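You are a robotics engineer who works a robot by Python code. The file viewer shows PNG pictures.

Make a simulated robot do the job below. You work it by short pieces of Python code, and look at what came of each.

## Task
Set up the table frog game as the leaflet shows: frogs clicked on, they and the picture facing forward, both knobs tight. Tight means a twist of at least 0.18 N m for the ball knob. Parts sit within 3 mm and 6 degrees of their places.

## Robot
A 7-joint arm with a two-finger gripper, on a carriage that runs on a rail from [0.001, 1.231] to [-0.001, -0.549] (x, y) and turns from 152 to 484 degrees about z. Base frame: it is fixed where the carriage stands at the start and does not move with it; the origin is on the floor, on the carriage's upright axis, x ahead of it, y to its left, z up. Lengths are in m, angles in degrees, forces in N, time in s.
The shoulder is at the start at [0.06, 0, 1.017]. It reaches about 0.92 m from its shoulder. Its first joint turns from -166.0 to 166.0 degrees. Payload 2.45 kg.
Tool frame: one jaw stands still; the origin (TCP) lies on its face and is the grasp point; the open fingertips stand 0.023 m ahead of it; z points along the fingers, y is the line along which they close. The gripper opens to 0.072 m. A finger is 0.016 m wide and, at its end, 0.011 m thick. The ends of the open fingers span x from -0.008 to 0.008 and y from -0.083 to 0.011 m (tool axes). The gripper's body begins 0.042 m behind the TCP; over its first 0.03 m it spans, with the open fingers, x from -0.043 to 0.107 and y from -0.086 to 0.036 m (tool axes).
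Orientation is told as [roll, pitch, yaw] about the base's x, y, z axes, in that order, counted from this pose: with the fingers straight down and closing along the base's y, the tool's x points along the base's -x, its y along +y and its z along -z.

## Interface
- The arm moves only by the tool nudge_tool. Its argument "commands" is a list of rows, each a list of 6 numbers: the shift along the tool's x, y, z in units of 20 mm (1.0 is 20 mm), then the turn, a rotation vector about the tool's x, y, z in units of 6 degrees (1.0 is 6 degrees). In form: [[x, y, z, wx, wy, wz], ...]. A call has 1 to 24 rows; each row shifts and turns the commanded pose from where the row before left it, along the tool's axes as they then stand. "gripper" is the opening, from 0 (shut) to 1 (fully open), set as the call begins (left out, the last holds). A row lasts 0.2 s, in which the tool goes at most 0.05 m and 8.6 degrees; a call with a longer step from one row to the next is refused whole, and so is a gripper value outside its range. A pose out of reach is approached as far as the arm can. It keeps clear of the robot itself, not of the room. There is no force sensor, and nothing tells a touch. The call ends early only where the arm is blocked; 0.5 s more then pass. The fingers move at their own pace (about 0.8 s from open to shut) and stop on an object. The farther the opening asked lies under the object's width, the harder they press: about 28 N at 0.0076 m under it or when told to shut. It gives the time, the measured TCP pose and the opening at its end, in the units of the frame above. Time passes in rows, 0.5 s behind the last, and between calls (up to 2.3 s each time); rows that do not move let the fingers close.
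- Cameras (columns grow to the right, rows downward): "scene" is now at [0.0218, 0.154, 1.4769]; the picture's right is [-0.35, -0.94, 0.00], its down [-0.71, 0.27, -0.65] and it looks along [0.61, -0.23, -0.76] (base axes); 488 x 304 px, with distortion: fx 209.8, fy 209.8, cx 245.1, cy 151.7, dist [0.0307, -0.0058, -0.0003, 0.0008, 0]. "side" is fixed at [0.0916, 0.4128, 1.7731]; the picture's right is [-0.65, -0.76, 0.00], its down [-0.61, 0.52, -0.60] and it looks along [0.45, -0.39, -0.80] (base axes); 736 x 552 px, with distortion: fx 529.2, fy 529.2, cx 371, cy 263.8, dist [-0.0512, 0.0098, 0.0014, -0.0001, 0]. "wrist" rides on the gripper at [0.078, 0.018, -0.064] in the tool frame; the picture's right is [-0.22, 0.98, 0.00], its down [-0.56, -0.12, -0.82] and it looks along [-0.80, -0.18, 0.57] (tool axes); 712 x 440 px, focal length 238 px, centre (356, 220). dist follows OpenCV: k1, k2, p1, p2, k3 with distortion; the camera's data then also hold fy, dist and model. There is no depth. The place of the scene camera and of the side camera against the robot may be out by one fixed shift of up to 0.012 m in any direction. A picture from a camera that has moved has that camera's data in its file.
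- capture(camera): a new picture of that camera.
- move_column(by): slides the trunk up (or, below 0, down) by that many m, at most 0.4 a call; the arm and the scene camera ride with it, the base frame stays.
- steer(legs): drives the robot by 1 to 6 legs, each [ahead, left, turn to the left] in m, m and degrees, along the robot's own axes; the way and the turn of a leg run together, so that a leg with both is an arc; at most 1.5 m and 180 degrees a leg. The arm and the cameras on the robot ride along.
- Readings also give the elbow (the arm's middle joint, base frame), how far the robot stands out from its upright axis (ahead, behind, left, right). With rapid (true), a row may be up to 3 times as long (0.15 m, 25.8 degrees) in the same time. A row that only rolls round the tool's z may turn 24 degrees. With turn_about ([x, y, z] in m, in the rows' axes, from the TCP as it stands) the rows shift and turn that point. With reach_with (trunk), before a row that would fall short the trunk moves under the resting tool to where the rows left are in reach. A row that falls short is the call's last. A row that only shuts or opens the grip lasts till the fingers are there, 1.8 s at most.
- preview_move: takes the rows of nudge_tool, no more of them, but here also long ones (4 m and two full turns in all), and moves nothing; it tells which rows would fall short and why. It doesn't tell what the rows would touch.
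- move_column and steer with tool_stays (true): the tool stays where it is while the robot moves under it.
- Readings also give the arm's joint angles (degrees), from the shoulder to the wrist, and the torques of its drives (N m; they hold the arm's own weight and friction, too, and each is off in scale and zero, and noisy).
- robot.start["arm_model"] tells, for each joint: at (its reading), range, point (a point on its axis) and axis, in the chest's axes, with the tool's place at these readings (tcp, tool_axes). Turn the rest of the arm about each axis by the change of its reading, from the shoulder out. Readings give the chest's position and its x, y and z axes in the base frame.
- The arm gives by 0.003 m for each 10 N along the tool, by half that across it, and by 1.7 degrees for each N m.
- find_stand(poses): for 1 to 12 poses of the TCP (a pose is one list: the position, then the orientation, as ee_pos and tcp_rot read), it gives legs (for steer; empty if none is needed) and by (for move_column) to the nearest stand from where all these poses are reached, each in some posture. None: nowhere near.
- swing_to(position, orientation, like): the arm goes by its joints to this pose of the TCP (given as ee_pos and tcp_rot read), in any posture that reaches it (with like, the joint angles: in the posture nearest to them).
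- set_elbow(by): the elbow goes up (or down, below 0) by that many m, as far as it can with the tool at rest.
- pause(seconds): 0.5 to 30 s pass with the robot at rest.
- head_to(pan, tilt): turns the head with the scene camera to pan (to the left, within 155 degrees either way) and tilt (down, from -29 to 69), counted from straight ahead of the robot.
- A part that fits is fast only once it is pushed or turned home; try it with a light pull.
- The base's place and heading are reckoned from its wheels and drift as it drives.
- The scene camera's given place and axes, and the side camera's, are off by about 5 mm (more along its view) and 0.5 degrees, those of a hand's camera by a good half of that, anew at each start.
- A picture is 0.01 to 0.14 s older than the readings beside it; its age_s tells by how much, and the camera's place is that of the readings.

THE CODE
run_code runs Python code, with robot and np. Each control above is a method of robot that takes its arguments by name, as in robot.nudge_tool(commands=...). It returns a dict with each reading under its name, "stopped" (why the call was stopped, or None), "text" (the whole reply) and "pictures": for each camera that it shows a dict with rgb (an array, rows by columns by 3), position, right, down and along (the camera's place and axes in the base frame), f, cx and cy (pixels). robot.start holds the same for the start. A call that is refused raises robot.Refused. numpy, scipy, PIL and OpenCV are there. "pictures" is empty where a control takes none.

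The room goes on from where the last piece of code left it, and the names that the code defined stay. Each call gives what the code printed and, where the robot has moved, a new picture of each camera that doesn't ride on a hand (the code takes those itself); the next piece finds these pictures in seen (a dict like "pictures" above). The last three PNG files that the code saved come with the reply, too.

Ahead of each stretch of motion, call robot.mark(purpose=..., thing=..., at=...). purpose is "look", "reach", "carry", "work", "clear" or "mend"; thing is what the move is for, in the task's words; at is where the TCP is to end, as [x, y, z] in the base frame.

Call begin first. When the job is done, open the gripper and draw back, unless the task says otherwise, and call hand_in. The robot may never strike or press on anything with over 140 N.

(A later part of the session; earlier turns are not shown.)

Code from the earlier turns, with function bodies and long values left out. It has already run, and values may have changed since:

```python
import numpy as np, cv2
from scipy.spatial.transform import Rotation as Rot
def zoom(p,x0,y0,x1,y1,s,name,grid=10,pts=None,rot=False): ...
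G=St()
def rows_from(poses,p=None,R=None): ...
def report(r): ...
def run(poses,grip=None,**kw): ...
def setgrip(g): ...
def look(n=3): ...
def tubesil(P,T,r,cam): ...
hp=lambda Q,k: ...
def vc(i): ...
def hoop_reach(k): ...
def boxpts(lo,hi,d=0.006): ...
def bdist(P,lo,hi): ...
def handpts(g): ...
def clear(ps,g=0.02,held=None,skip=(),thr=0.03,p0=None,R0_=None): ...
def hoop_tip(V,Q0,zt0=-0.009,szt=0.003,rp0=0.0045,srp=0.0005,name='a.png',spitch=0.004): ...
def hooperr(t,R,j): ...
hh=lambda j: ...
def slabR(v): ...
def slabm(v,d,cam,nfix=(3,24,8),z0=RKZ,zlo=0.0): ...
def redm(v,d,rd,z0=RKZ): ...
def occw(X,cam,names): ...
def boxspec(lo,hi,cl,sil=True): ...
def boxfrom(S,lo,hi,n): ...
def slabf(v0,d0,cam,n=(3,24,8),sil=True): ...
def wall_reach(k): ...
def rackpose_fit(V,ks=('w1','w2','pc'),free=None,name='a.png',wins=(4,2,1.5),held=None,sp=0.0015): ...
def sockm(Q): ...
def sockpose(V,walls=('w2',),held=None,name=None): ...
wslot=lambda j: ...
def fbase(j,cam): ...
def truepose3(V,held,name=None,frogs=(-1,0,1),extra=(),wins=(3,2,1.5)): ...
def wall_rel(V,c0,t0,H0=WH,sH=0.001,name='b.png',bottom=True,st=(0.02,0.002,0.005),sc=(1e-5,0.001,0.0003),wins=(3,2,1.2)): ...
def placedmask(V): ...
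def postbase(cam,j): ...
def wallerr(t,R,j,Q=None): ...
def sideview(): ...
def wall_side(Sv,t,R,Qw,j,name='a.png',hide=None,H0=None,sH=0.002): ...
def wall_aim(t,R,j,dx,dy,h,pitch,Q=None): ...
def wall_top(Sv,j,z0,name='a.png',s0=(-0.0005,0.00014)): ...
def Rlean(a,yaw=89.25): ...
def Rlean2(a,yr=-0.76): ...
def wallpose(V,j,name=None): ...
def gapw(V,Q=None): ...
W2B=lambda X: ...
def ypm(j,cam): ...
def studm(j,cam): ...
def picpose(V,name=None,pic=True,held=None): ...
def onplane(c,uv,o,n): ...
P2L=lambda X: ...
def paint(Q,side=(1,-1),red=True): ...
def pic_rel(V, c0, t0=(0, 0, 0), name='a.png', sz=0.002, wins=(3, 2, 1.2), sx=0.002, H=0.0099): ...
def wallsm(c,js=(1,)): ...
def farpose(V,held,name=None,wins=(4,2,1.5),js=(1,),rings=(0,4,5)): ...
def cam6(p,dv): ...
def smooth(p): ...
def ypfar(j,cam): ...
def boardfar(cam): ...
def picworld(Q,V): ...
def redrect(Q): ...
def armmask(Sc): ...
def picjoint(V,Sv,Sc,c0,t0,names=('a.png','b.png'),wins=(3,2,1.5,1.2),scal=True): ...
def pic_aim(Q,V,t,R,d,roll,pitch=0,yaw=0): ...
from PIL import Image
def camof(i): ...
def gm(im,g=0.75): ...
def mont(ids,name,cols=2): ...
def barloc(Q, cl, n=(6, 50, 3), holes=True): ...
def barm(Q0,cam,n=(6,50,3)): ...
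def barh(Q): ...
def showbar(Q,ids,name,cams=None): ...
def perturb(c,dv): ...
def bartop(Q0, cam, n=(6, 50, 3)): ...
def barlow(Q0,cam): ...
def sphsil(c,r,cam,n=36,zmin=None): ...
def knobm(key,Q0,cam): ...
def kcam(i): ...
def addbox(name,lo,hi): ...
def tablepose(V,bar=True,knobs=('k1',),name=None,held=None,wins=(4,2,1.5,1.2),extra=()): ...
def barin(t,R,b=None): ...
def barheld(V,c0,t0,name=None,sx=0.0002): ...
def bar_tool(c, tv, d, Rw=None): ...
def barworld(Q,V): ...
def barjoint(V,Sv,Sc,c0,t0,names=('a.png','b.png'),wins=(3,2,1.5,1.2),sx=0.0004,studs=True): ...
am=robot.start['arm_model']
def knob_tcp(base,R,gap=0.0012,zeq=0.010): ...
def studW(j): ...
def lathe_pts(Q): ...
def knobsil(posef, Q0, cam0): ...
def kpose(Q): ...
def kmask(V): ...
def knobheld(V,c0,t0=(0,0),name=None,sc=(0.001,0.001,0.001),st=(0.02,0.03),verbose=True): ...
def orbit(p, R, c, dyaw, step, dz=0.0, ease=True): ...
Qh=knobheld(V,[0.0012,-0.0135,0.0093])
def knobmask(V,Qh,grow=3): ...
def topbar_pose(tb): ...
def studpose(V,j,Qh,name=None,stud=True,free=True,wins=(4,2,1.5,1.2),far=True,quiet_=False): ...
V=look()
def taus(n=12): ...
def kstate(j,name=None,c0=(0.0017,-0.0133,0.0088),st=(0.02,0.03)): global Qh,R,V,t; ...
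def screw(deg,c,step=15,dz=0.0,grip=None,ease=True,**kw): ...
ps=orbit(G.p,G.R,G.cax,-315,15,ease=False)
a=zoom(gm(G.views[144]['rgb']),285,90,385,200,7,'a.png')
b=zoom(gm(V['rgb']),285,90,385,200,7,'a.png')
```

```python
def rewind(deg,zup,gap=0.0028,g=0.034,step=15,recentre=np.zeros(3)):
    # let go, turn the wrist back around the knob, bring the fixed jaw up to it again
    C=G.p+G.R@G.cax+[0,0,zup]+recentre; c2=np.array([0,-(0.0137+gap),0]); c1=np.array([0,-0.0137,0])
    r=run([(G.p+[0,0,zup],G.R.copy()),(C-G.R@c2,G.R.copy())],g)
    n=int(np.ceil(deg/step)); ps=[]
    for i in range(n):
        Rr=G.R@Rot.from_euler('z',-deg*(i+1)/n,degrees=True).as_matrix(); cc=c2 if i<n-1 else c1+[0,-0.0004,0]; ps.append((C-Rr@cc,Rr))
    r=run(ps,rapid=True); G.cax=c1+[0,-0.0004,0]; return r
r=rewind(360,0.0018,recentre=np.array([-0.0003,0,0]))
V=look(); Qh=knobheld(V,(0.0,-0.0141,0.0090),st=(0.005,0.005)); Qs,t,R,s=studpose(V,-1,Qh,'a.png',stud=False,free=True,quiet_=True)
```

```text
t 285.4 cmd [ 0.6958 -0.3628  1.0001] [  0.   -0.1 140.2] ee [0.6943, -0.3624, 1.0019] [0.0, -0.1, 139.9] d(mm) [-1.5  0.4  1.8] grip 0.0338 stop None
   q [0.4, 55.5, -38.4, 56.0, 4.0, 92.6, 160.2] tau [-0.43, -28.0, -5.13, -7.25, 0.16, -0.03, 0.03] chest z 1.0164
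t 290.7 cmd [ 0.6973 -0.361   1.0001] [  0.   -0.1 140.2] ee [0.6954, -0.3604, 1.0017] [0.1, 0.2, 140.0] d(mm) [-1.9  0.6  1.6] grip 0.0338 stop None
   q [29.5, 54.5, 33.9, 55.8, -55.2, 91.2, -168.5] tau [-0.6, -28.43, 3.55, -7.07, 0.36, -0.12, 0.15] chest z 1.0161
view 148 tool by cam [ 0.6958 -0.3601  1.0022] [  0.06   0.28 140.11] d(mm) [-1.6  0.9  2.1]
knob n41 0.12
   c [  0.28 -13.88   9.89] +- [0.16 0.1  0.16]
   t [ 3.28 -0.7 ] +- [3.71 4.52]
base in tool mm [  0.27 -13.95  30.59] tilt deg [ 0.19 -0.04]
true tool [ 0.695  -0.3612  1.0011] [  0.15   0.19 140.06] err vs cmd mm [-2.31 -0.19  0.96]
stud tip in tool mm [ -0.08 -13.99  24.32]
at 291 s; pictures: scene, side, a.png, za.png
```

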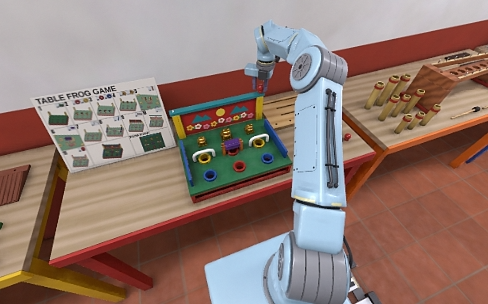

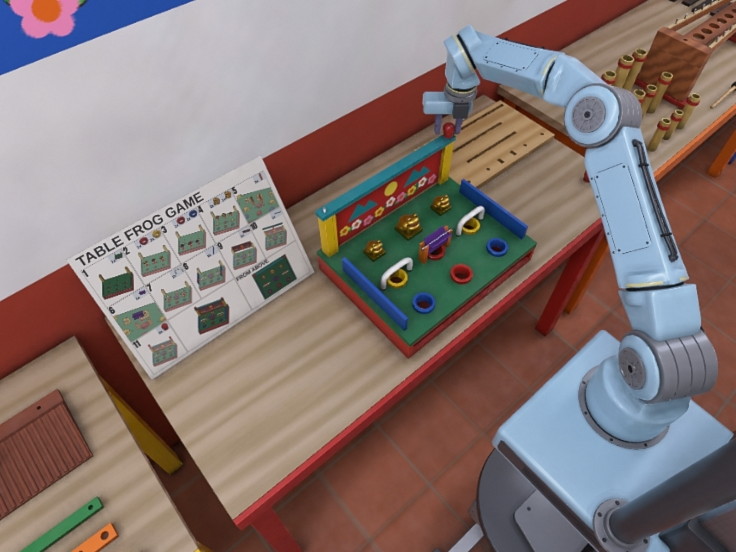

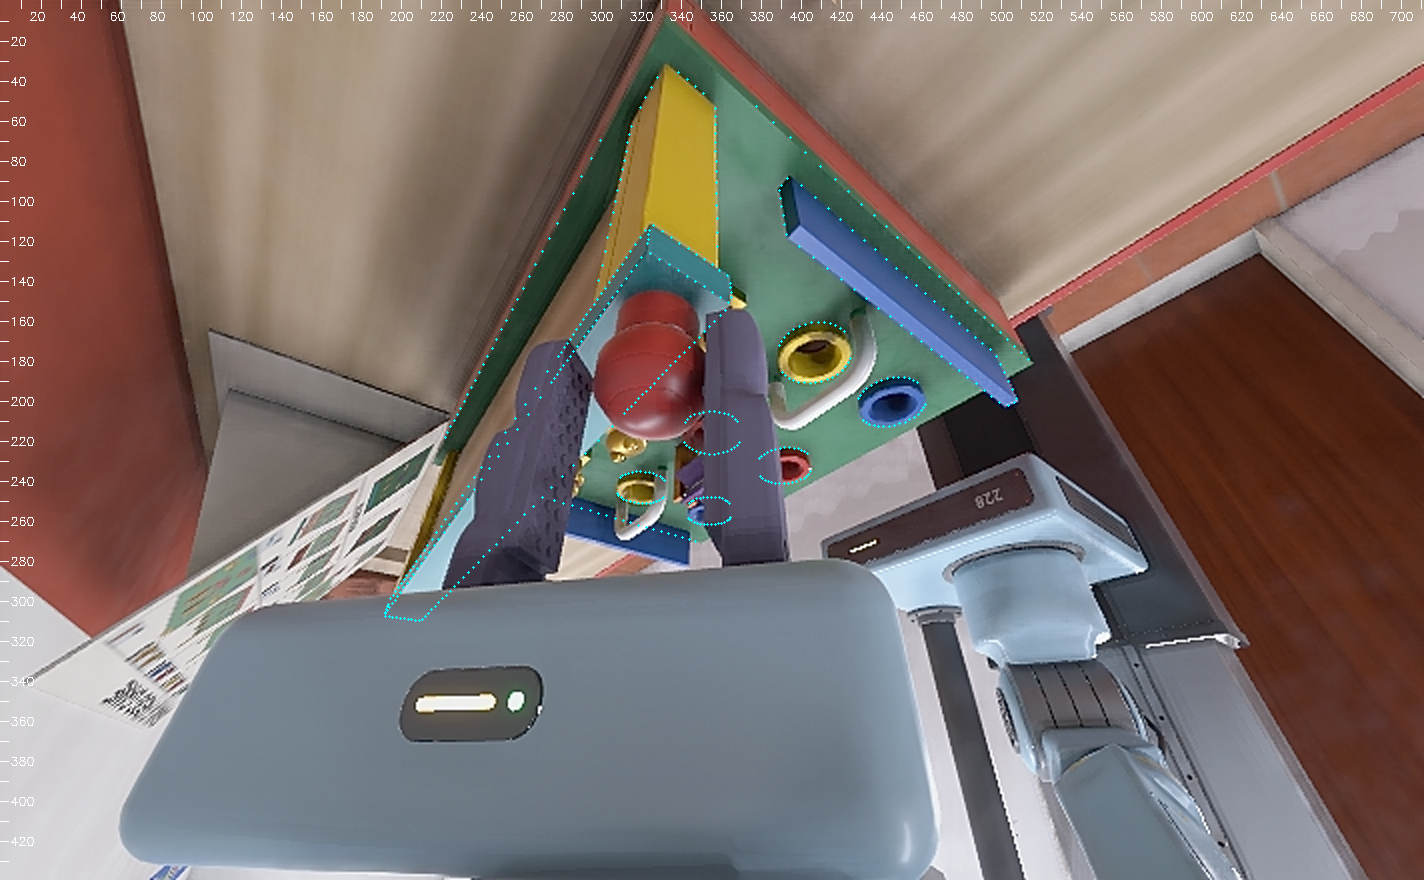

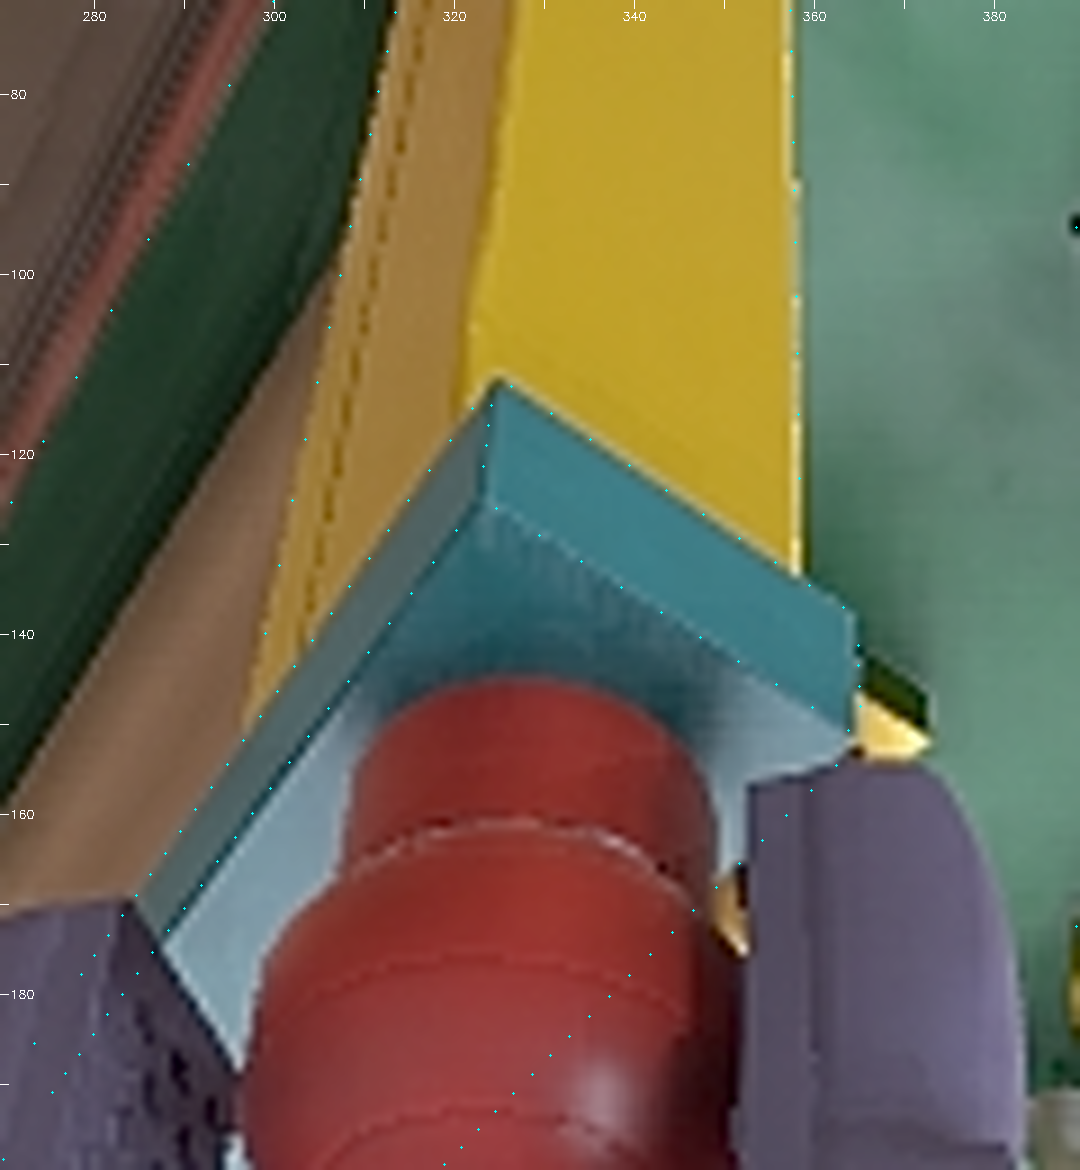

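```python
def regrip(s,g):
    # s: stud axis in the tool frame as measured; close with the axis at (x,-13.5)
    C=G.p+G.R@np.array([s[0],s[1],0]); G.cax=np.array([s[0] if abs(s[0])<0.0008 else 0.0,-0.0135,0]); q=C-G.R@G.cax
    return run([(q,G.R.copy()),(q,G.R.copy())],g)
r=regrip([0.0001,-0.01395],0.0238)
r=screw(180,G.cax,step=8.5,dz=0.0006)
r=screw(180,G.cax,step=8.5,dz=0.0006)
V=look(); Qh=knobheld(V,(0.0,-0.0135,0.0095),st=(0.005,0.005)); Qs,t,R,s=studpose(V,-1,Qh,None,stud=False,free=True,quiet_=True)
```

```text
t 291.4 cmd [ 0.6976 -0.3606  1.0001] [  0.   -0.1 140.2] ee [0.6954, -0.36, 1.0017] [0.2, 0.2, 139.6] d(mm) [-2.2  0.6  1.6] grip 0.0268 stop None
   q [29.5, 54.5, 33.8, 55.9, -55.1, 91.2, -168.0] tau [-0.73, -27.14, 3.04, -8.06, -0.03, 0.0, -0.01] chest z 1.0161
t 296.4 cmd [ 0.715  -0.34    0.9995] [  0.    0.1 -39.8] ee [0.7128, -0.339, 1.0025] [-0.1, 0.1, -40.7] d(mm) [-2.2  1.   3. ] grip 0.0268 stop None
   q [14.0, 53.7, 1.4, 50.5, -28.0, 90.5, 0.8] tau [-1.09, -28.83, 0.02, -8.81, 0.11, -0.35, 0.12] chest z 1.0169
t 301.3 cmd [ 0.6976 -0.3606  0.9989] [  0.   -0.1 140.2] ee [0.6955, -0.36, 1.0005] [0.1, 0.1, 139.8] d(mm) [-2.1  0.6  1.6] grip 0.0268 stop None
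   q [0.2, 55.4, -38.1, 55.9, 3.8, 92.2, 160.6] tau [-0.27, -29.22, -5.86, -8.49, 0.28, -0.3, 0.14] chest z 1.0168
view 149 tool by cam [ 0.6945 -0.3604  1.0021] [ -0.03   0.1  139.92] d(mm) [-3.1  0.2  3.2]
knob n43 0.13
   c [  0.71 -13.51   9.87] +- [0.16 0.09 0.17]
   t [-0.26 -2.22] +- [3.74 4.41]
base in tool mm [  0.66 -13.5   30.57] tilt deg [-0.02 -0.13]
true tool [ 0.6951 -0.3606  1.    ] [  0.07   0.14 140.07] err vs cmd mm [-2.52  0.03  1.07]
stud tip in tool mm [  0.25 -13.47  23.25]
at 301 s; pictures: scene, side
```

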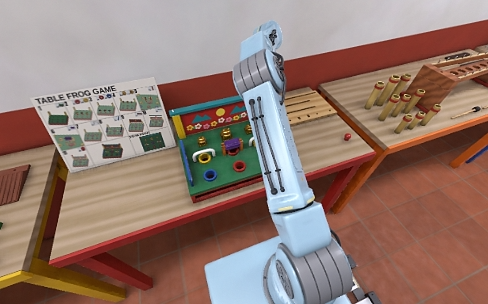

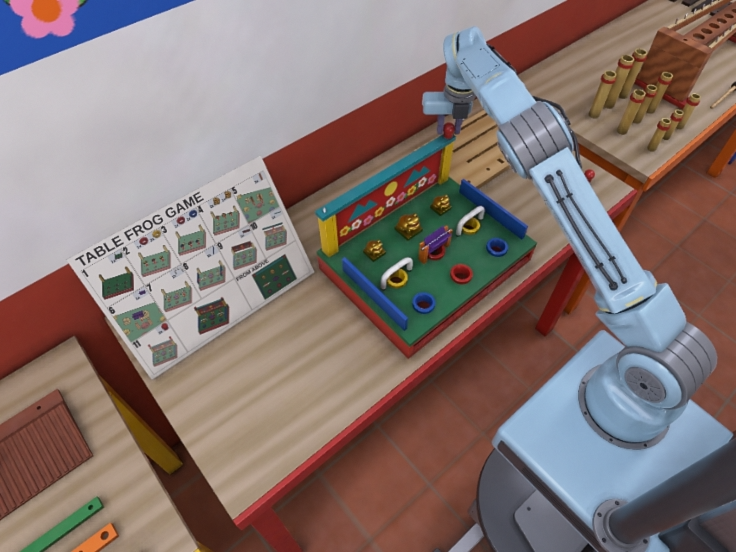

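```python
def stroke_prep(j,deg=360,zup=0.0):
    global V,Qh,s
    r=rewind(deg,zup)
    V=look(); Qh=knobheld(V,(0.0,-0.0141,0.0098),st=(0.005,0.005),verbose=False); Qs,t,R,s=studpose(V,j,Qh,None,stud=False,free=True,quiet_=True)
    b=kpose(Qh)[0]; print('knob base',(b*1e3).round(2),'gap to bar %.2f'%((s[2]+0.0098-b[2])*1e3))
    return 0.5*(s+Qh['c'])
s_=stroke_prep(-1)
r=regrip(s_,0.0238)
r=screw(180,G.cax,step=8.5,dz=0.0005)
if r['joint torques'][6]<0.24:
    r=screw(180,G.cax,step=8.5,dz=0.0005)
V=look(); Qh=knobheld(V,(0.0,-0.0135,0.0095),st=(0.005,0.005)); Qs,t,R,s=studpose(V,-1,Qh,None,stud=False,free=True,quiet_=True)
```

```text
t 302.4 cmd [ 0.6958 -0.363   0.9989] [  0.   -0.1 140.2] ee [0.694, -0.362, 1.0027] [0.1, 0.1, 139.7] d(mm) [-1.8  1.   3.8] grip 0.0339 stop None
   q [0.3, 55.2, -38.1, 56.2, 3.8, 92.1, 160.5] tau [-0.04, -27.06, -4.93, -6.98, 0.06, -0.01, 0.04] chest z 1.0168
t 307.6 cmd [ 0.6973 -0.3611  0.9989] [  0.   -0.1 140.2] ee [0.6948, -0.3604, 1.0016] [0.2, 0.4, 139.9] d(mm) [-2.5  0.7  2.7] grip 0.0339 stop None
   q [29.5, 54.3, 33.8, 56.1, -54.9, 90.8, -168.3] tau [-0.94, -27.22, 3.07, -7.42, 0.19, -0.12, 0.15] chest z 1.0157
view 150 tool by cam [ 0.6942 -0.3608  1.0021] [  0.     0.46 140.09] d(mm) [-3.1  0.4  3.2]
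true tool [ 0.6947 -0.3609  1.0006] [  0.1    0.37 140.05] err vs cmd mm [-2.56  0.29  1.72]
stud tip in tool mm [  0.24 -13.91  23.89]
knob base [  0.48 -13.99  31.43] gap to bar 2.26
t 308.4 cmd [ 0.6976 -0.3608  0.9989] [  0.   -0.1 140.2] ee [0.6969, -0.3597, 1.0025] [0.2, 0.0, 140.1] d(mm) [-0.7  1.1  3.6] grip 0.0266 stop None
   q [29.3, 54.6, 33.5, 55.3, -55.0, 91.9, -169.0] tau [-0.28, -27.77, 3.21, -7.53, 0.05, -0.12, 0.14] chest z 1.0157
t 313.4 cmd [ 0.7154 -0.3406  0.9984] [  0.    0.1 -39.8] ee [0.7135, -0.3402, 1.0015] [0.2, 0.0, -40.4] d(mm) [-1.9  0.4  3.1] grip 0.0266 stop None
   q [14.2, 53.7, 1.6, 50.7, -27.7, 90.0, 0.4] tau [-1.51, -30.07, -0.05, -9.8, 0.15, -0.66, 0.09] chest z 1.0178
t 318.4 cmd [ 0.6976 -0.3608  0.9979] [  0.   -0.1 140.2] ee [0.695, -0.3596, 1.0014] [0.0, 0.0, 139.6] d(mm) [-2.6  1.2  3.5] grip 0.0266 stop None
   q [0.1, 55.4, -38.1, 56.1, 3.9, 92.3, 160.8] tau [-0.47, -29.46, -5.81, -8.56, 0.35, -0.17, 0.18] chest z 1.0165
view 151 tool by cam [ 0.6954 -0.3603  1.0023] [ -0.11   0.1  139.64] d(mm) [-2.1  0.5  4.4]
knob n43 0.14
   c [  0.92 -13.54  11.03] +- [0.17 0.1  0.19]
   t [ 2.39 -2.15] +- [3.67 4.4 ]
base in tool mm [  0.88 -13.59  31.73] tilt deg [ 0.14 -0.12]
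true tool [ 0.6947 -0.3604  1.    ] [ -0.06   0.05 139.7 ] err vs cmd mm [-2.9   0.44  2.05]
stud tip in tool mm [  0.65 -13.52  23.27]
at 318 s; pictures: scene, side
```

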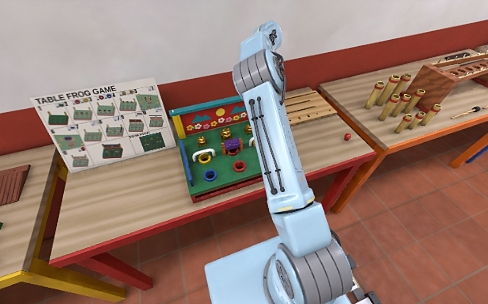

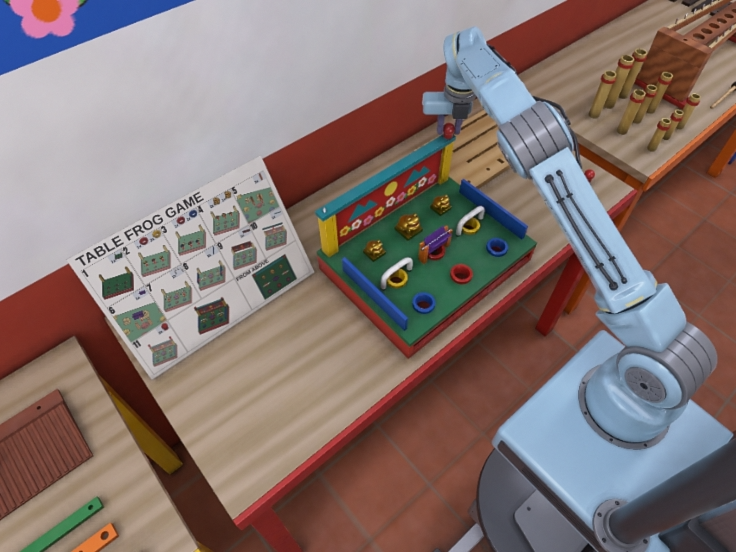

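```python
s_=stroke_prep(-1,zup=-0.0005)
r=regrip(s_,0.0238)
for dd in (180,90,90):
    r=screw(dd,G.cax,step=8.5,dz=0.0013*dd/360)
    if r['joint torques'][6]>0.24: break
V=look(); Qh=knobheld(V,(0.0,-0.0135,0.0105),st=(0.005,0.005)); Qs,t,R,s=studpose(V,-1,Qh,None,stud=False,free=True,quiet_=True); print('gap %.2f'%((s[2]+0.0098-kpose(Qh)[0][2])*1e3))
```

```text
t 319.5 cmd [ 0.6959 -0.3634  0.9974] [  0.   -0.1 140.2] ee [0.6949, -0.3624, 1.002] [-0.1, 0.1, 139.8] d(mm) [-1.   1.   4.6] grip 0.0341 stop None
   q [0.3, 55.2, -38.1, 56.2, 3.9, 92.2, 160.4] tau [0.15, -26.92, -4.88, -7.35, 0.12, 0.07, 0.06] chest z 1.0165
t 324.7 cmd [ 0.6975 -0.3615  0.9974] [  0.   -0.1 140.2] ee [0.6954, -0.3609, 1.0024] [-0.1, 0.2, 140.3] d(mm) [-2.1  0.6  5. ] grip 0.0341 stop None
   q [29.5, 54.5, 33.5, 55.6, -54.6, 91.2, -168.9] tau [-1.05, -27.3, 3.11, -7.85, 0.2, 0.02, 0.11] chest z 1.0162
view 152 tool by cam [ 0.6947 -0.3614  1.0022] [ -0.19   0.12 140.25] d(mm) [-2.7  0.1  4.8]
true tool [ 0.6951 -0.3621  1.0006] [ -0.07   0.12 140.11] err vs cmd mm [-2.34 -0.61  3.24]
stud tip in tool mm [ -0.76 -14.55  23.95]
knob base [ -0.56 -14.64  32.39] gap to bar 1.36
t 325.2 cmd [ 0.6982 -0.3607  0.9974] [  0.   -0.1 140.2] ee [0.6968, -0.3623, 1.0022] [0.0, 0.2, 140.2] d(mm) [-1.4 -1.6  4.8] grip 0.0272 stop None
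   q [29.3, 54.5, 33.5, 55.6, -54.6, 91.2, -168.8] tau [-1.18, -27.35, 3.33, -7.56, 0.25, -0.04, 0.15] chest z 1.0162
t 330.2 cmd [ 0.7145 -0.3391  0.9968] [  0.    0.1 -39.8] ee [0.712, -0.3393, 1.0003] [-0.2, -0.1, -40.3] d(mm) [-2.5 -0.2  3.5] grip 0.0268 stop None
   q [13.7, 53.5, 0.8, 51.1, -27.4, 89.9, 0.4] tau [-2.26, -28.87, -0.21, -8.27, 0.24, -0.28, 0.1] chest z 1.0167
t 332.9 cmd [ 0.7171 -0.3581  0.9964] [  -0.1    0.  -129.8] ee [0.7156, -0.3579, 1.0012] [-0.1, -0.4, -130.1] d(mm) [-1.5  0.2  4.8] grip 0.0268 stop None
   q [9.0, 56.0, -16.3, 47.3, -14.5, 93.6, 80.7] tau [-1.87, -30.74, -2.44, -8.76, 0.43, -0.11, 0.15] chest z 1.0169
t 335.6 cmd [ 0.6982 -0.3607  0.9961] [  0.   -0.1 140.2] ee [0.6963, -0.3617, 1.0001] [0.0, 0.3, 140.0] d(mm) [-1.9 -1.   4. ] grip 0.0268 stop None
   q [0.0, 55.6, -38.5, 56.0, 4.3, 92.1, 160.4] tau [-2.51, -28.33, -4.57, -7.2, 0.64, 0.44, 0.16] chest z 1.017
view 153 tool by cam [ 0.6959 -0.3596  1.0011] [ -0.13   0.29 140.1 ] d(mm) [-2.3  1.1  5. ]
knob n44 0.13
   c [ -0.3  -13.54  11.72] +- [0.17 0.1  0.19]
   t [ 1.96 -2.34] +- [3.71 4.45]
base in tool mm [ -0.34 -13.58  32.42] tilt deg [ 0.11 -0.13]
true tool [ 0.6956 -0.3611  0.9996] [ -0.     0.23 140.1 ] err vs cmd mm [-2.54 -0.37  3.48]
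stud tip in tool mm [ -0.49 -13.47  22.88]
gap 0.26
at 336 s; pictures: scene, side
```

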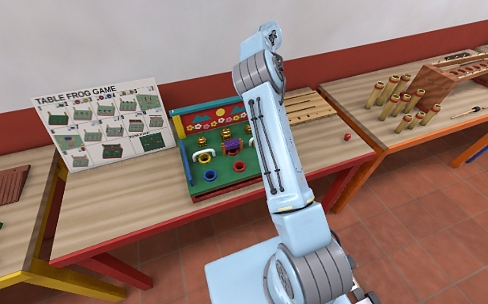

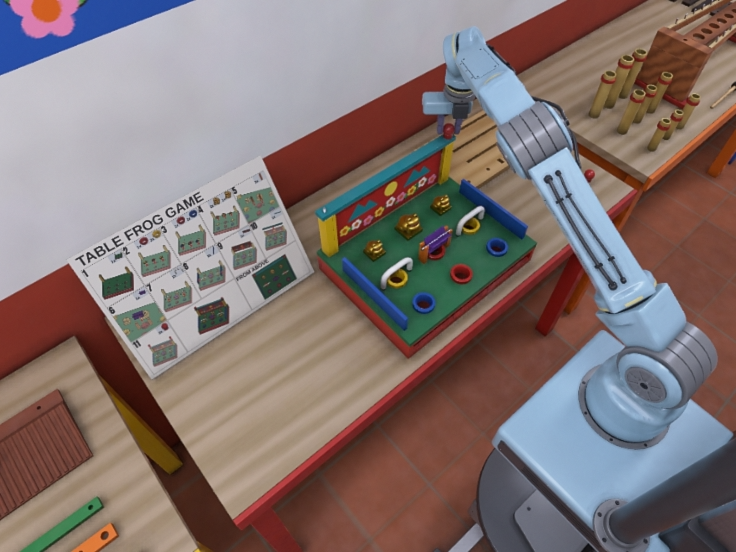

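```python
s_=stroke_prep(-1,deg=270,zup=-0.001)
r=regrip(s_,0.0238)
TT=[r['joint torques'][6]]; tot=0
for dd in (50,42,42,42):
    r=screw(dd,G.cax,step=8.5,ease=False); tot+=dd; TT.append(r['joint torques'][6])
    if TT[-1]>0.24: break
print(tot,TT)
V=look(); Qh=knobheld(V,(0.0,-0.0135,0.0105),st=(0.005,0.005)); Qs,t,R,s=studpose(V,-1,Qh,'a.png',stud=False,free=True,quiet_=True); print('gap %.2f'%((s[2]+0.0098-kpose(Qh)[0][2])*1e3))
```

```text
t 336.8 cmd [ 0.6957 -0.3626  0.9951] [  0.   -0.1 140.2] ee [0.6947, -0.3615, 1.0002] [0.0, 0.3, 140.0] d(mm) [-1.   1.1  5.1] grip 0.0341 stop None
   q [0.0, 55.3, -38.6, 56.7, 4.5, 91.6, 160.2] tau [-0.25, -27.32, -5.04, -7.35, 0.09, 0.08, 0.06] chest z 1.0169
t 340.8 cmd [ 0.6955 -0.3409  0.9951] [ 0.1  0.  50.2] ee [0.6941, -0.3401, 1.0003] [-0.1, 0.0, 50.2] d(mm) [-1.4  0.8  5.2] grip 0.0341 stop None
   q [22.5, 50.9, 19.0, 58.9, -40.3, 85.9, -80.9] tau [-0.27, -27.79, 1.81, -7.97, -0.07, -0.21, 0.13] chest z 1.0167
view 154 tool by cam [ 0.694  -0.3399  1.0008] [-0.08 -0.06 50.29] d(mm) [-1.5  0.9  5.7]
true tool [ 0.6937 -0.3407  0.9995] [ 0.06  0.05 50.19] err vs cmd mm [-1.81  0.19  4.38]
stud tip in tool mm [  0.91 -14.18  22.79]
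knob base [  1.99 -14.01  30.6 ] gap to bar 1.99
t 341.2 cmd [ 0.695  -0.3424  0.9951] [ 0.1  0.  50.2] ee [0.6948, -0.3412, 1.0] [0.0, -0.1, 50.3] d(mm) [-0.2  1.2  4.9] grip 0.0273 stop None
   q [22.5, 51.0, 18.9, 58.7, -40.3, 86.0, -81.2] tau [1.12, -27.81, 0.88, -7.51, -0.27, 0.0, 0.14] chest z 1.0167
t 342.8 cmd [ 0.7053 -0.3375  0.9951] [0.1 0.1 0.2] ee [0.7044, -0.3358, 1.0008] [-0.3, 0.1, -0.2] d(mm) [-0.9  1.7  5.7] grip 0.0273 stop None
   q [17.5, 51.9, 9.9, 55.1, -34.1, 87.6, -34.8] tau [0.05, -27.88, -0.51, -9.18, -0.41, -0.64, 0.16] chest z 1.0165
t 344.1 cmd [ 0.7144 -0.3409  0.9951] [ -0.    0.1 -41.8] ee [0.7131, -0.3387, 1.0009] [-0.1, 0.0, -41.9] d(mm) [-1.3  2.2  5.8] grip 0.0273 stop None
   q [13.9, 53.6, 1.0, 50.9, -27.5, 90.0, 2.0] tau [0.41, -28.35, -1.96, -8.86, -0.35, -0.31, 0.24] chest z 1.0165
t 345.4 cmd [ 0.7188 -0.3495  0.9951] [ -0.1   0.1 -83.8] ee [0.7189, -0.3488, 1.0012] [0.3, -0.1, -83.9] d(mm) [0.1 0.7 6.1] grip 0.0269 stop None
   q [11.2, 55.2, -8.1, 48.0, -20.5, 91.8, 38.9] tau [0.8, -27.88, -2.89, -6.93, -0.36, 0.19, 0.24] chest z 1.0165
t 346.9 cmd [ 0.7163 -0.3589  0.9951] [  -0.1    0.  -125.8] ee [0.7148, -0.3599, 1.0008] [0.1, -0.3, -126.1] d(mm) [-1.5 -1.   5.7] grip 0.0269 stop None
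   q [9.5, 55.7, -15.0, 47.6, -15.4, 93.0, 77.2] tau [-0.28, -28.69, -2.51, -7.7, 0.15, -0.02, 0.15] chest z 1.0165
176 [0.14, 0.16, 0.24, 0.24, 0.15]
view 155 tool by cam [ 0.7144 -0.3592  1.0008] [   0.03   -0.14 -125.82] d(mm) [-1.9 -0.3  5.7]
knob n48 0.11
   c [  1.75 -13.64  11.61] +- [0.14 0.08 0.15]
   t [ 0.55 -1.07] +- [3.44 4.09]
base in tool mm [  1.73 -13.65  32.31] tilt deg [ 0.03 -0.06]
true tool [ 0.7148 -0.3596  1.0002] [  -0.07   -0.14 -125.97] err vs cmd mm [-1.49 -0.69  5.15]
stud tip in tool mm [  1.05 -14.13  23.54]
gap 1.02
at 347 s; pictures: scene, side, a.png, za.png
```

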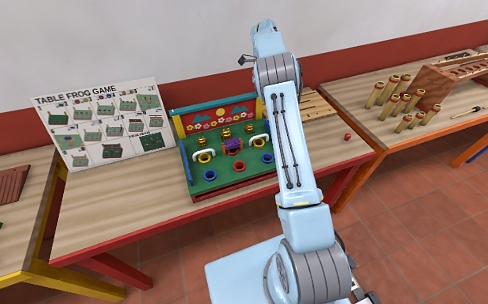

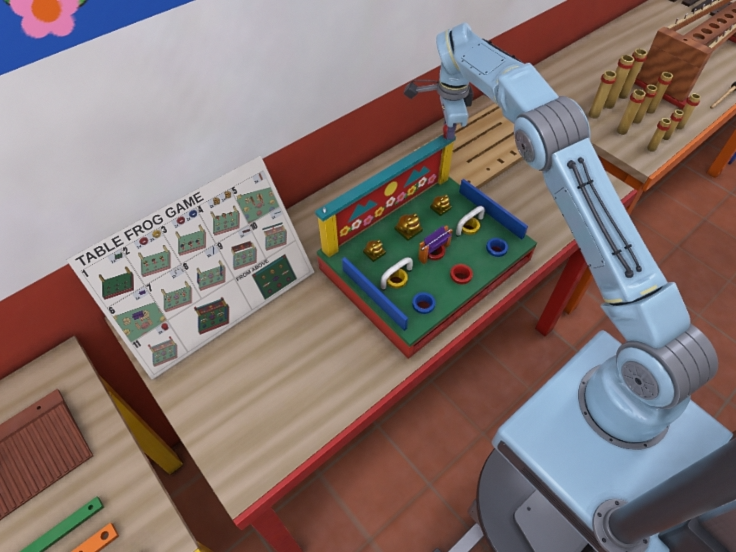

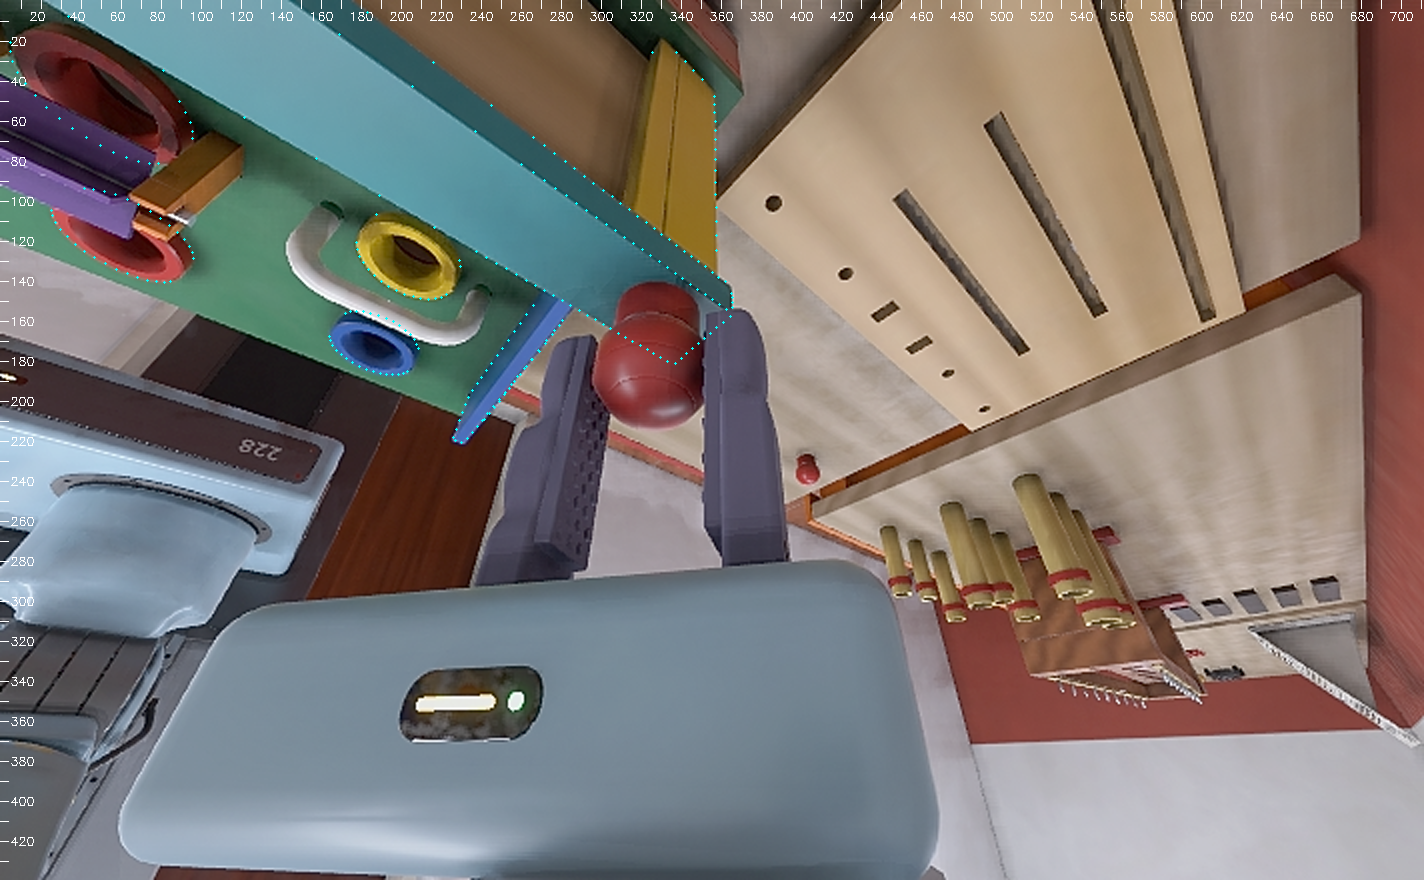

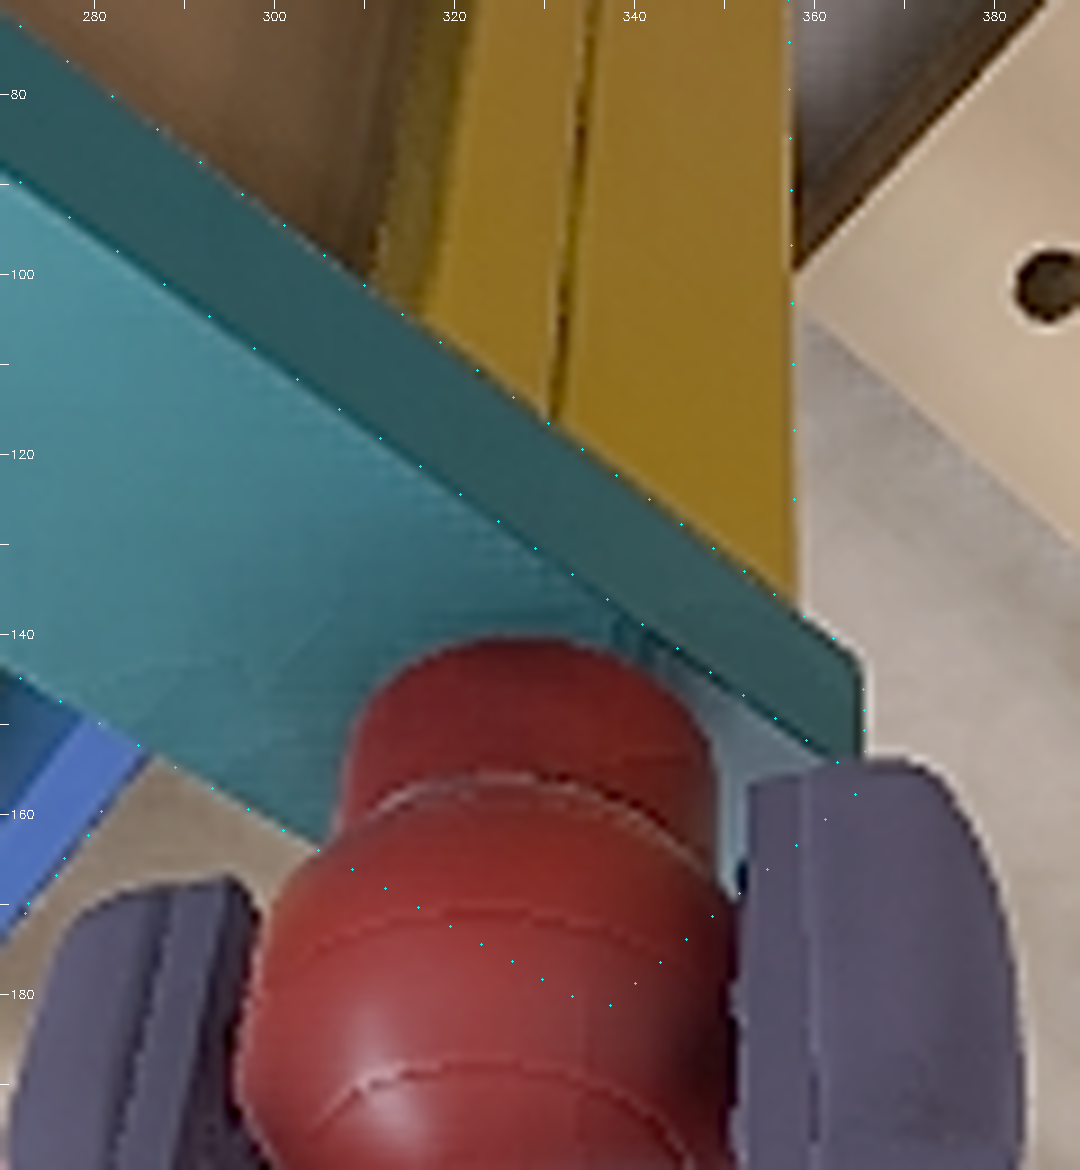

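```python
G.p=G.p+[0,0,0.0046]   # the tiny per-row sinks of the turn_about calls were not carried out
def chain(q):
    R=np.eye(3); t=np.zeros(3); ax=[];pt=[];Rs=[];ts=[]
    for i in range(7):
        a=np.array(am['axis'][i])/np.linalg.norm(am['axis'][i]); p_=np.array(am['point'][i]); ax.append(R@a); pt.append(R@p_+t)
        Ri=Rot.from_rotvec(a*np.radians(q[i]-am['at'][i])).as_matrix(); t=t+R@(p_-Ri@p_); R=R@Ri; Rs.append(R); ts.append(t)
    return ax,pt,Rs,ts
def gravreg(q,i):
    ax,pt,Rs,ts=chain(q); z=np.array([0,0,1.]); row=[1.0]
    for k in range(i,7): row+=list(np.cross(z,ax[i])@Rs[k])
    return row
L=[r_ for p,R_,r_ in G.log]; n_free=[k for k,r_ in enumerate(L) if r_['clock']<273.95 or r_['grip_width']>0.033]
Qa=np.array([L[k]['joint angles'] for k in n_free]); Ta=np.array([L[k]['joint torques'] for k in n_free]); GW=[];GS=[]
for i in range(7):
    A=np.array([gravreg(q,i) for q in Qa]); b=Ta[:,i]; w=np.ones(len(b))
    for it in range(8):
        x=np.linalg.solve((A*w[:,None]).T@A+np.diag([1e-6]+[2e-4 if i in(1,2,3) else 3e-2]*(A.shape[1]-1)),(A*w[:,None]).T@b); res=b-A@x; sd=1.48*np.median(np.abs(res)); w=1.0*(np.abs(res)<2.8*sd)
    GW.append(x); GS.append(sd); print(i+1,'sd %.3f'%sd,'n',int(w.sum()),'zero %.3f'%x[0])
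def wrench(r_,c=(0.0,-0.0135,0.011)):
    q=r_['joint angles']; ax,pt,Rs,ts=chain(q); tcp=Rs[6]@np.array(am['tcp'])+ts[6]; Rt=Rs[6]@np.array(am['tool_axes']).T; C=tcp+Rt@np.array(c)
    res=np.array([r_['joint torques'][i]-np.dot(gravreg(q,i),GW[i]) for i in range(7)])
    J=np.array([np.r_[np.cross(ax[i],C-pt[i]),ax[i]@Rt] for i in range(7)]); Wt=1/np.array(GS)
    A=np.vstack([J*Wt[:,None],np.diag([1/30,1/30,1/30,1/0.06,1/0.06,1/3.])]); x=np.linalg.lstsq(A,np.r_[res*Wt,np.zeros(6)],rcond=None)[0]
    return x,np.sqrt(np.diag(np.linalg.inv(A.T@A)))
for p,R_,r_ in G.log:
    if r_['clock']>272: x,sd=wrench(r_); print(r_['clock'],r_['grip_width'],'yaw %.0f'%r_['tcp_rot'][2],'F',x[:3].round(1),'T',x[3:].round(3),'raw',r_['joint torques'][6])
print(sd.round(3))
```

```text
1 sd 0.310 n 172 zero -0.601
2 sd 0.654 n 161 zero 1.193
3 sd 0.275 n 171 zero -1.065
4 sd 0.320 n 162 zero -1.402
5 sd 0.056 n 171 zero 0.004
6 sd 0.077 n 171 zero -0.087
7 sd 0.042 n 179 zero 0.098
272.6 0.0266 yaw 140 F [0.1 0.3 0.3] T [-0.004  0.007  0.006] raw 0.11
273.4 0.0266 yaw 140 F [ 0.4  0.  -0.5] T [ 0.035 -0.009 -0.002] raw 0.1
273.9 0.0266 yaw 140 F [ 0.8 -0.5  0.2] T [-0.004 -0.004  0.073] raw 0.18
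274.3 0.0266 yaw 140 F [ 0.4 -0.2 -4.8] T [ 0.015 -0.006  0.059] raw 0.16
277.8 0.0266 yaw 20 F [ 5.2  0.8 -4.5] T [-0.02  -0.01   0.002] raw 0.02
282.9 0.0266 yaw -176 F [ 1.   0.  -1.8] T [ 0.004 -0.013  0.034] raw 0.14
284.5 0.0266 yaw 140 F [ 1.   1.9 -3.7] T [ 0.037 -0.006 -0.05 ] raw 0.03
285.4 0.0338 yaw 140 F [-0.2 -0.2 -0. ] T [ 0.023 -0.007 -0.058] raw 0.03
290.7 0.0338 yaw 140 F [ 0.4  0.6 -0.3] T [ 0.051 -0.016  0.059] raw 0.15
291.4 0.0268 yaw 140 F [-0.6 -0.4  0.2] T [-0.027 -0.006 -0.099] raw -0.01
296.4 0.0268 yaw -41 F [ 2.9  0.2 -0.9] T [-0.002  0.003  0.051] raw 0.12
301.3 0.0268 yaw 140 F [ 2.  -1.1  2.4] T [ 0.015 -0.005  0.02 ] raw 0.14
302.4 0.0339 yaw 140 F [-0.7 -0.4 -1.2] T [ 0.024 -0.013 -0.046] raw 0.04
307.6 0.0339 yaw 140 F [ 0.6  0.2 -1.1] T [ 0.004 -0.008  0.053] raw 0.15
308.4 0.0266 yaw 140 F [ 0.2 -0.4 -0.3] T [ 0.002 -0.002  0.037] raw 0.14
313.4 0.0266 yaw -40 F [5.1 0.  0.8] T [0.001 0.    0.045] raw 0.09
318.4 0.0266 yaw 140 F [ 1.7 -0.6  2.9] T [ 0.017 -0.007  0.069] raw 0.18
319.5 0.0341 yaw 140 F [-0.6 -0.3 -0.7] T [ 0.04  -0.027 -0.018] raw 0.06
324.7 0.0341 yaw 140 F [-0.1  0.3 -0.2] T [-0.004 -0.013  0.026] raw 0.11
325.2 0.0272 yaw 140 F [ 0.4  0.6 -0.6] T [-0.004 -0.007  0.058] raw 0.15
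330.2 0.0268 yaw -40 F [ 2.8  1.2 -1.4] T [ 0.027 -0.018  0.015] raw 0.1
332.9 0.0268 yaw -130 F [2.6 0.6 1.9] T [-0.015 -0.014  0.022] raw 0.15
335.6 0.0268 yaw 140 F [-0.4  2.8  0.5] T [0.012 0.005 0.097] raw 0.16
336.8 0.0341 yaw 140 F [-0.9 -0.  -0.2] T [ 0.013 -0.013 -0.022] raw 0.06
340.8 0.0341 yaw 50 F [ 0.4 -0.2 -1. ] T [-0.003 -0.012  0.034] raw 0.13
341.2 0.0273 yaw 50 F [-1.8 -1.5 -1.3] T [-0.016 -0.042  0.02 ] raw 0.14
342.8 0.0273 yaw -0 F [ 3.  -2.2 -1.3] T [0.017 0.012 0.104] raw 0.16
344.1 0.0273 yaw -42 F [ 1.3 -2.2 -0.7] T [0.009 0.004 0.183] raw 0.24
345.4 0.0269 yaw -84 F [-2.4 -1.7 -2.1] T [ 0.    -0.004  0.165] raw 0.24
346.9 0.0269 yaw -126 F [ 0.6 -0.5 -0.8] T [0.006 0.026 0.062] raw 0.15
[0.599 0.317 0.721 0.059 0.053 0.04 ]
at 347 s; pictures: none, as the robot has not moved
```

```python
def tw(r):
    x,sd=wrench(r); T=x[5]+0.0003*r['joint angles'][6]; print('   twist %.3f'%T,'F',x[:3].round(1)); return T
def screw(deg,c,step=8.5,dz=0.0,grip=None,ease=False):
    return run(orbit(G.p,G.R,np.array(c),deg,step,dz,ease),grip)
G.cax=np.array([0.0012,-0.0135,0.0])
r=setgrip(0.017); tw(r)
for k in range(2):
    r=screw(17,G.cax); T=tw(r)
    if T>0.3: break
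```

```text
t 347.4 cmd [ 0.7163 -0.3589  0.9997] [  -0.1    0.  -125.8] ee [0.7147, -0.3598, 1.0008] [0.1, -0.3, -126.1] d(mm) [-1.6 -0.9  1.1] grip 0.0262 stop None
   q [9.5, 55.7, -15.0, 47.7, -15.4, 93.1, 77.1] tau [-0.57, -28.24, -2.49, -8.15, 0.03, 0.13, 0.08] chest z 1.0165
   twist 0.014 F [-0.5 -0.2 -0. ]
t 348.2 cmd [ 0.7133 -0.3615  0.9997] [  -0.1   -0.  -142.8] ee [0.7122, -0.3605, 1.0011] [0.1, -0.2, -142.4] d(mm) [-1.1  1.   1.4] grip 0.0262 stop None
   q [8.3, 55.5, -18.7, 48.7, -12.2, 92.8, 91.9] tau [-0.52, -27.56, -3.05, -6.4, 0.18, 0.41, 0.36] chest z 1.0165
   twist 0.310 F [-1.8  0.4 -2.3]
at 348 s; pictures: scene, side
```

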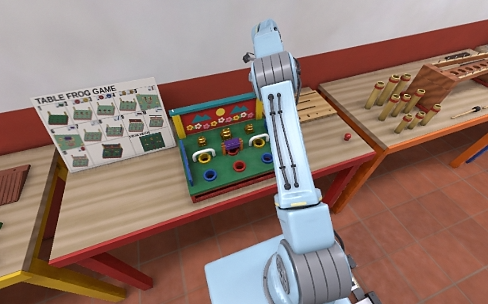

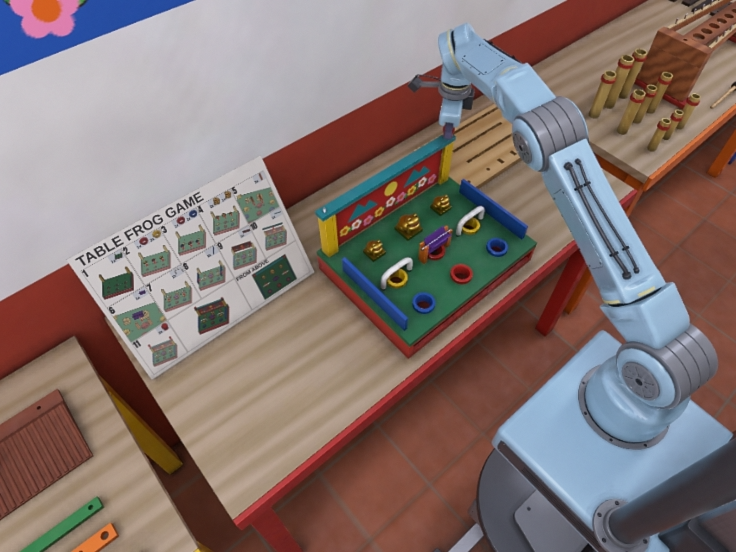

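```python
r=screw(8,G.cax); T=tw(r)
r=robot.pause(seconds=0.5); report(r); tw(r)
V=look(); Qh=knobheld(V,(0.001,-0.0135,0.012),st=(0.005,0.005)); Qs,t,R,s=studpose(V,-1,Qh,'a.png',stud=False,free=True,quiet_=True); print('gap %.2f'%((s[2]+0.0098-kpose(Qh)[0][2])*1e3))
```

```text
t 348.7 cmd [ 0.7116 -0.3624  0.9997] [  -0.1   -0.  -150.8] ee [0.7097, -0.3623, 0.9999] [0.1, -0.1, -150.8] d(mm) [-1.9  0.1  0.2] grip 0.0262 stop None
   q [7.6, 55.4, -20.7, 49.4, -10.5, 92.8, 99.3] tau [-0.34, -28.27, -3.48, -7.17, 0.0, 0.2, 0.29] chest z 1.0165
   twist 0.233 F [-1.2 -0.4 -0.7]
t 349.2 cmd [ 0.7116 -0.3624  0.9997] [  -0.1   -0.  -150.8] ee [0.7096, -0.3623, 0.9999] [0.1, -0.1, -150.9] d(mm) [-2.   0.1  0.2] grip 0.0262 stop None
   q [7.6, 55.5, -20.7, 49.3, -10.5, 92.8, 99.4] tau [-0.07, -27.92, -3.13, -7.69, 0.13, 0.16, 0.15] chest z 1.0165
   twist 0.103 F [-0.5 -0.4 -0.4]
view 156 tool by cam [ 0.7099 -0.362   1.0008] [  -0.13   -0.1  -150.79] d(mm) [-1.7  0.4  1.1]
knob n43 0.08
   c [  1.86 -13.19  11.19] +- [0.15 0.09 0.16]
   t [3.37 0.88] +- [3.68 4.34]
base in tool mm [  1.88 -13.26  31.89] tilt deg [0.19 0.05]
true tool [ 0.7099 -0.3632  0.9996] [  -0.2    -0.16 -150.92] err vs cmd mm [-1.74 -0.84 -0.11]
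stud tip in tool mm [  1.1  -13.95  22.91]
gap 0.82
at 349 s; pictures: scene, side, a.png, za.png
```

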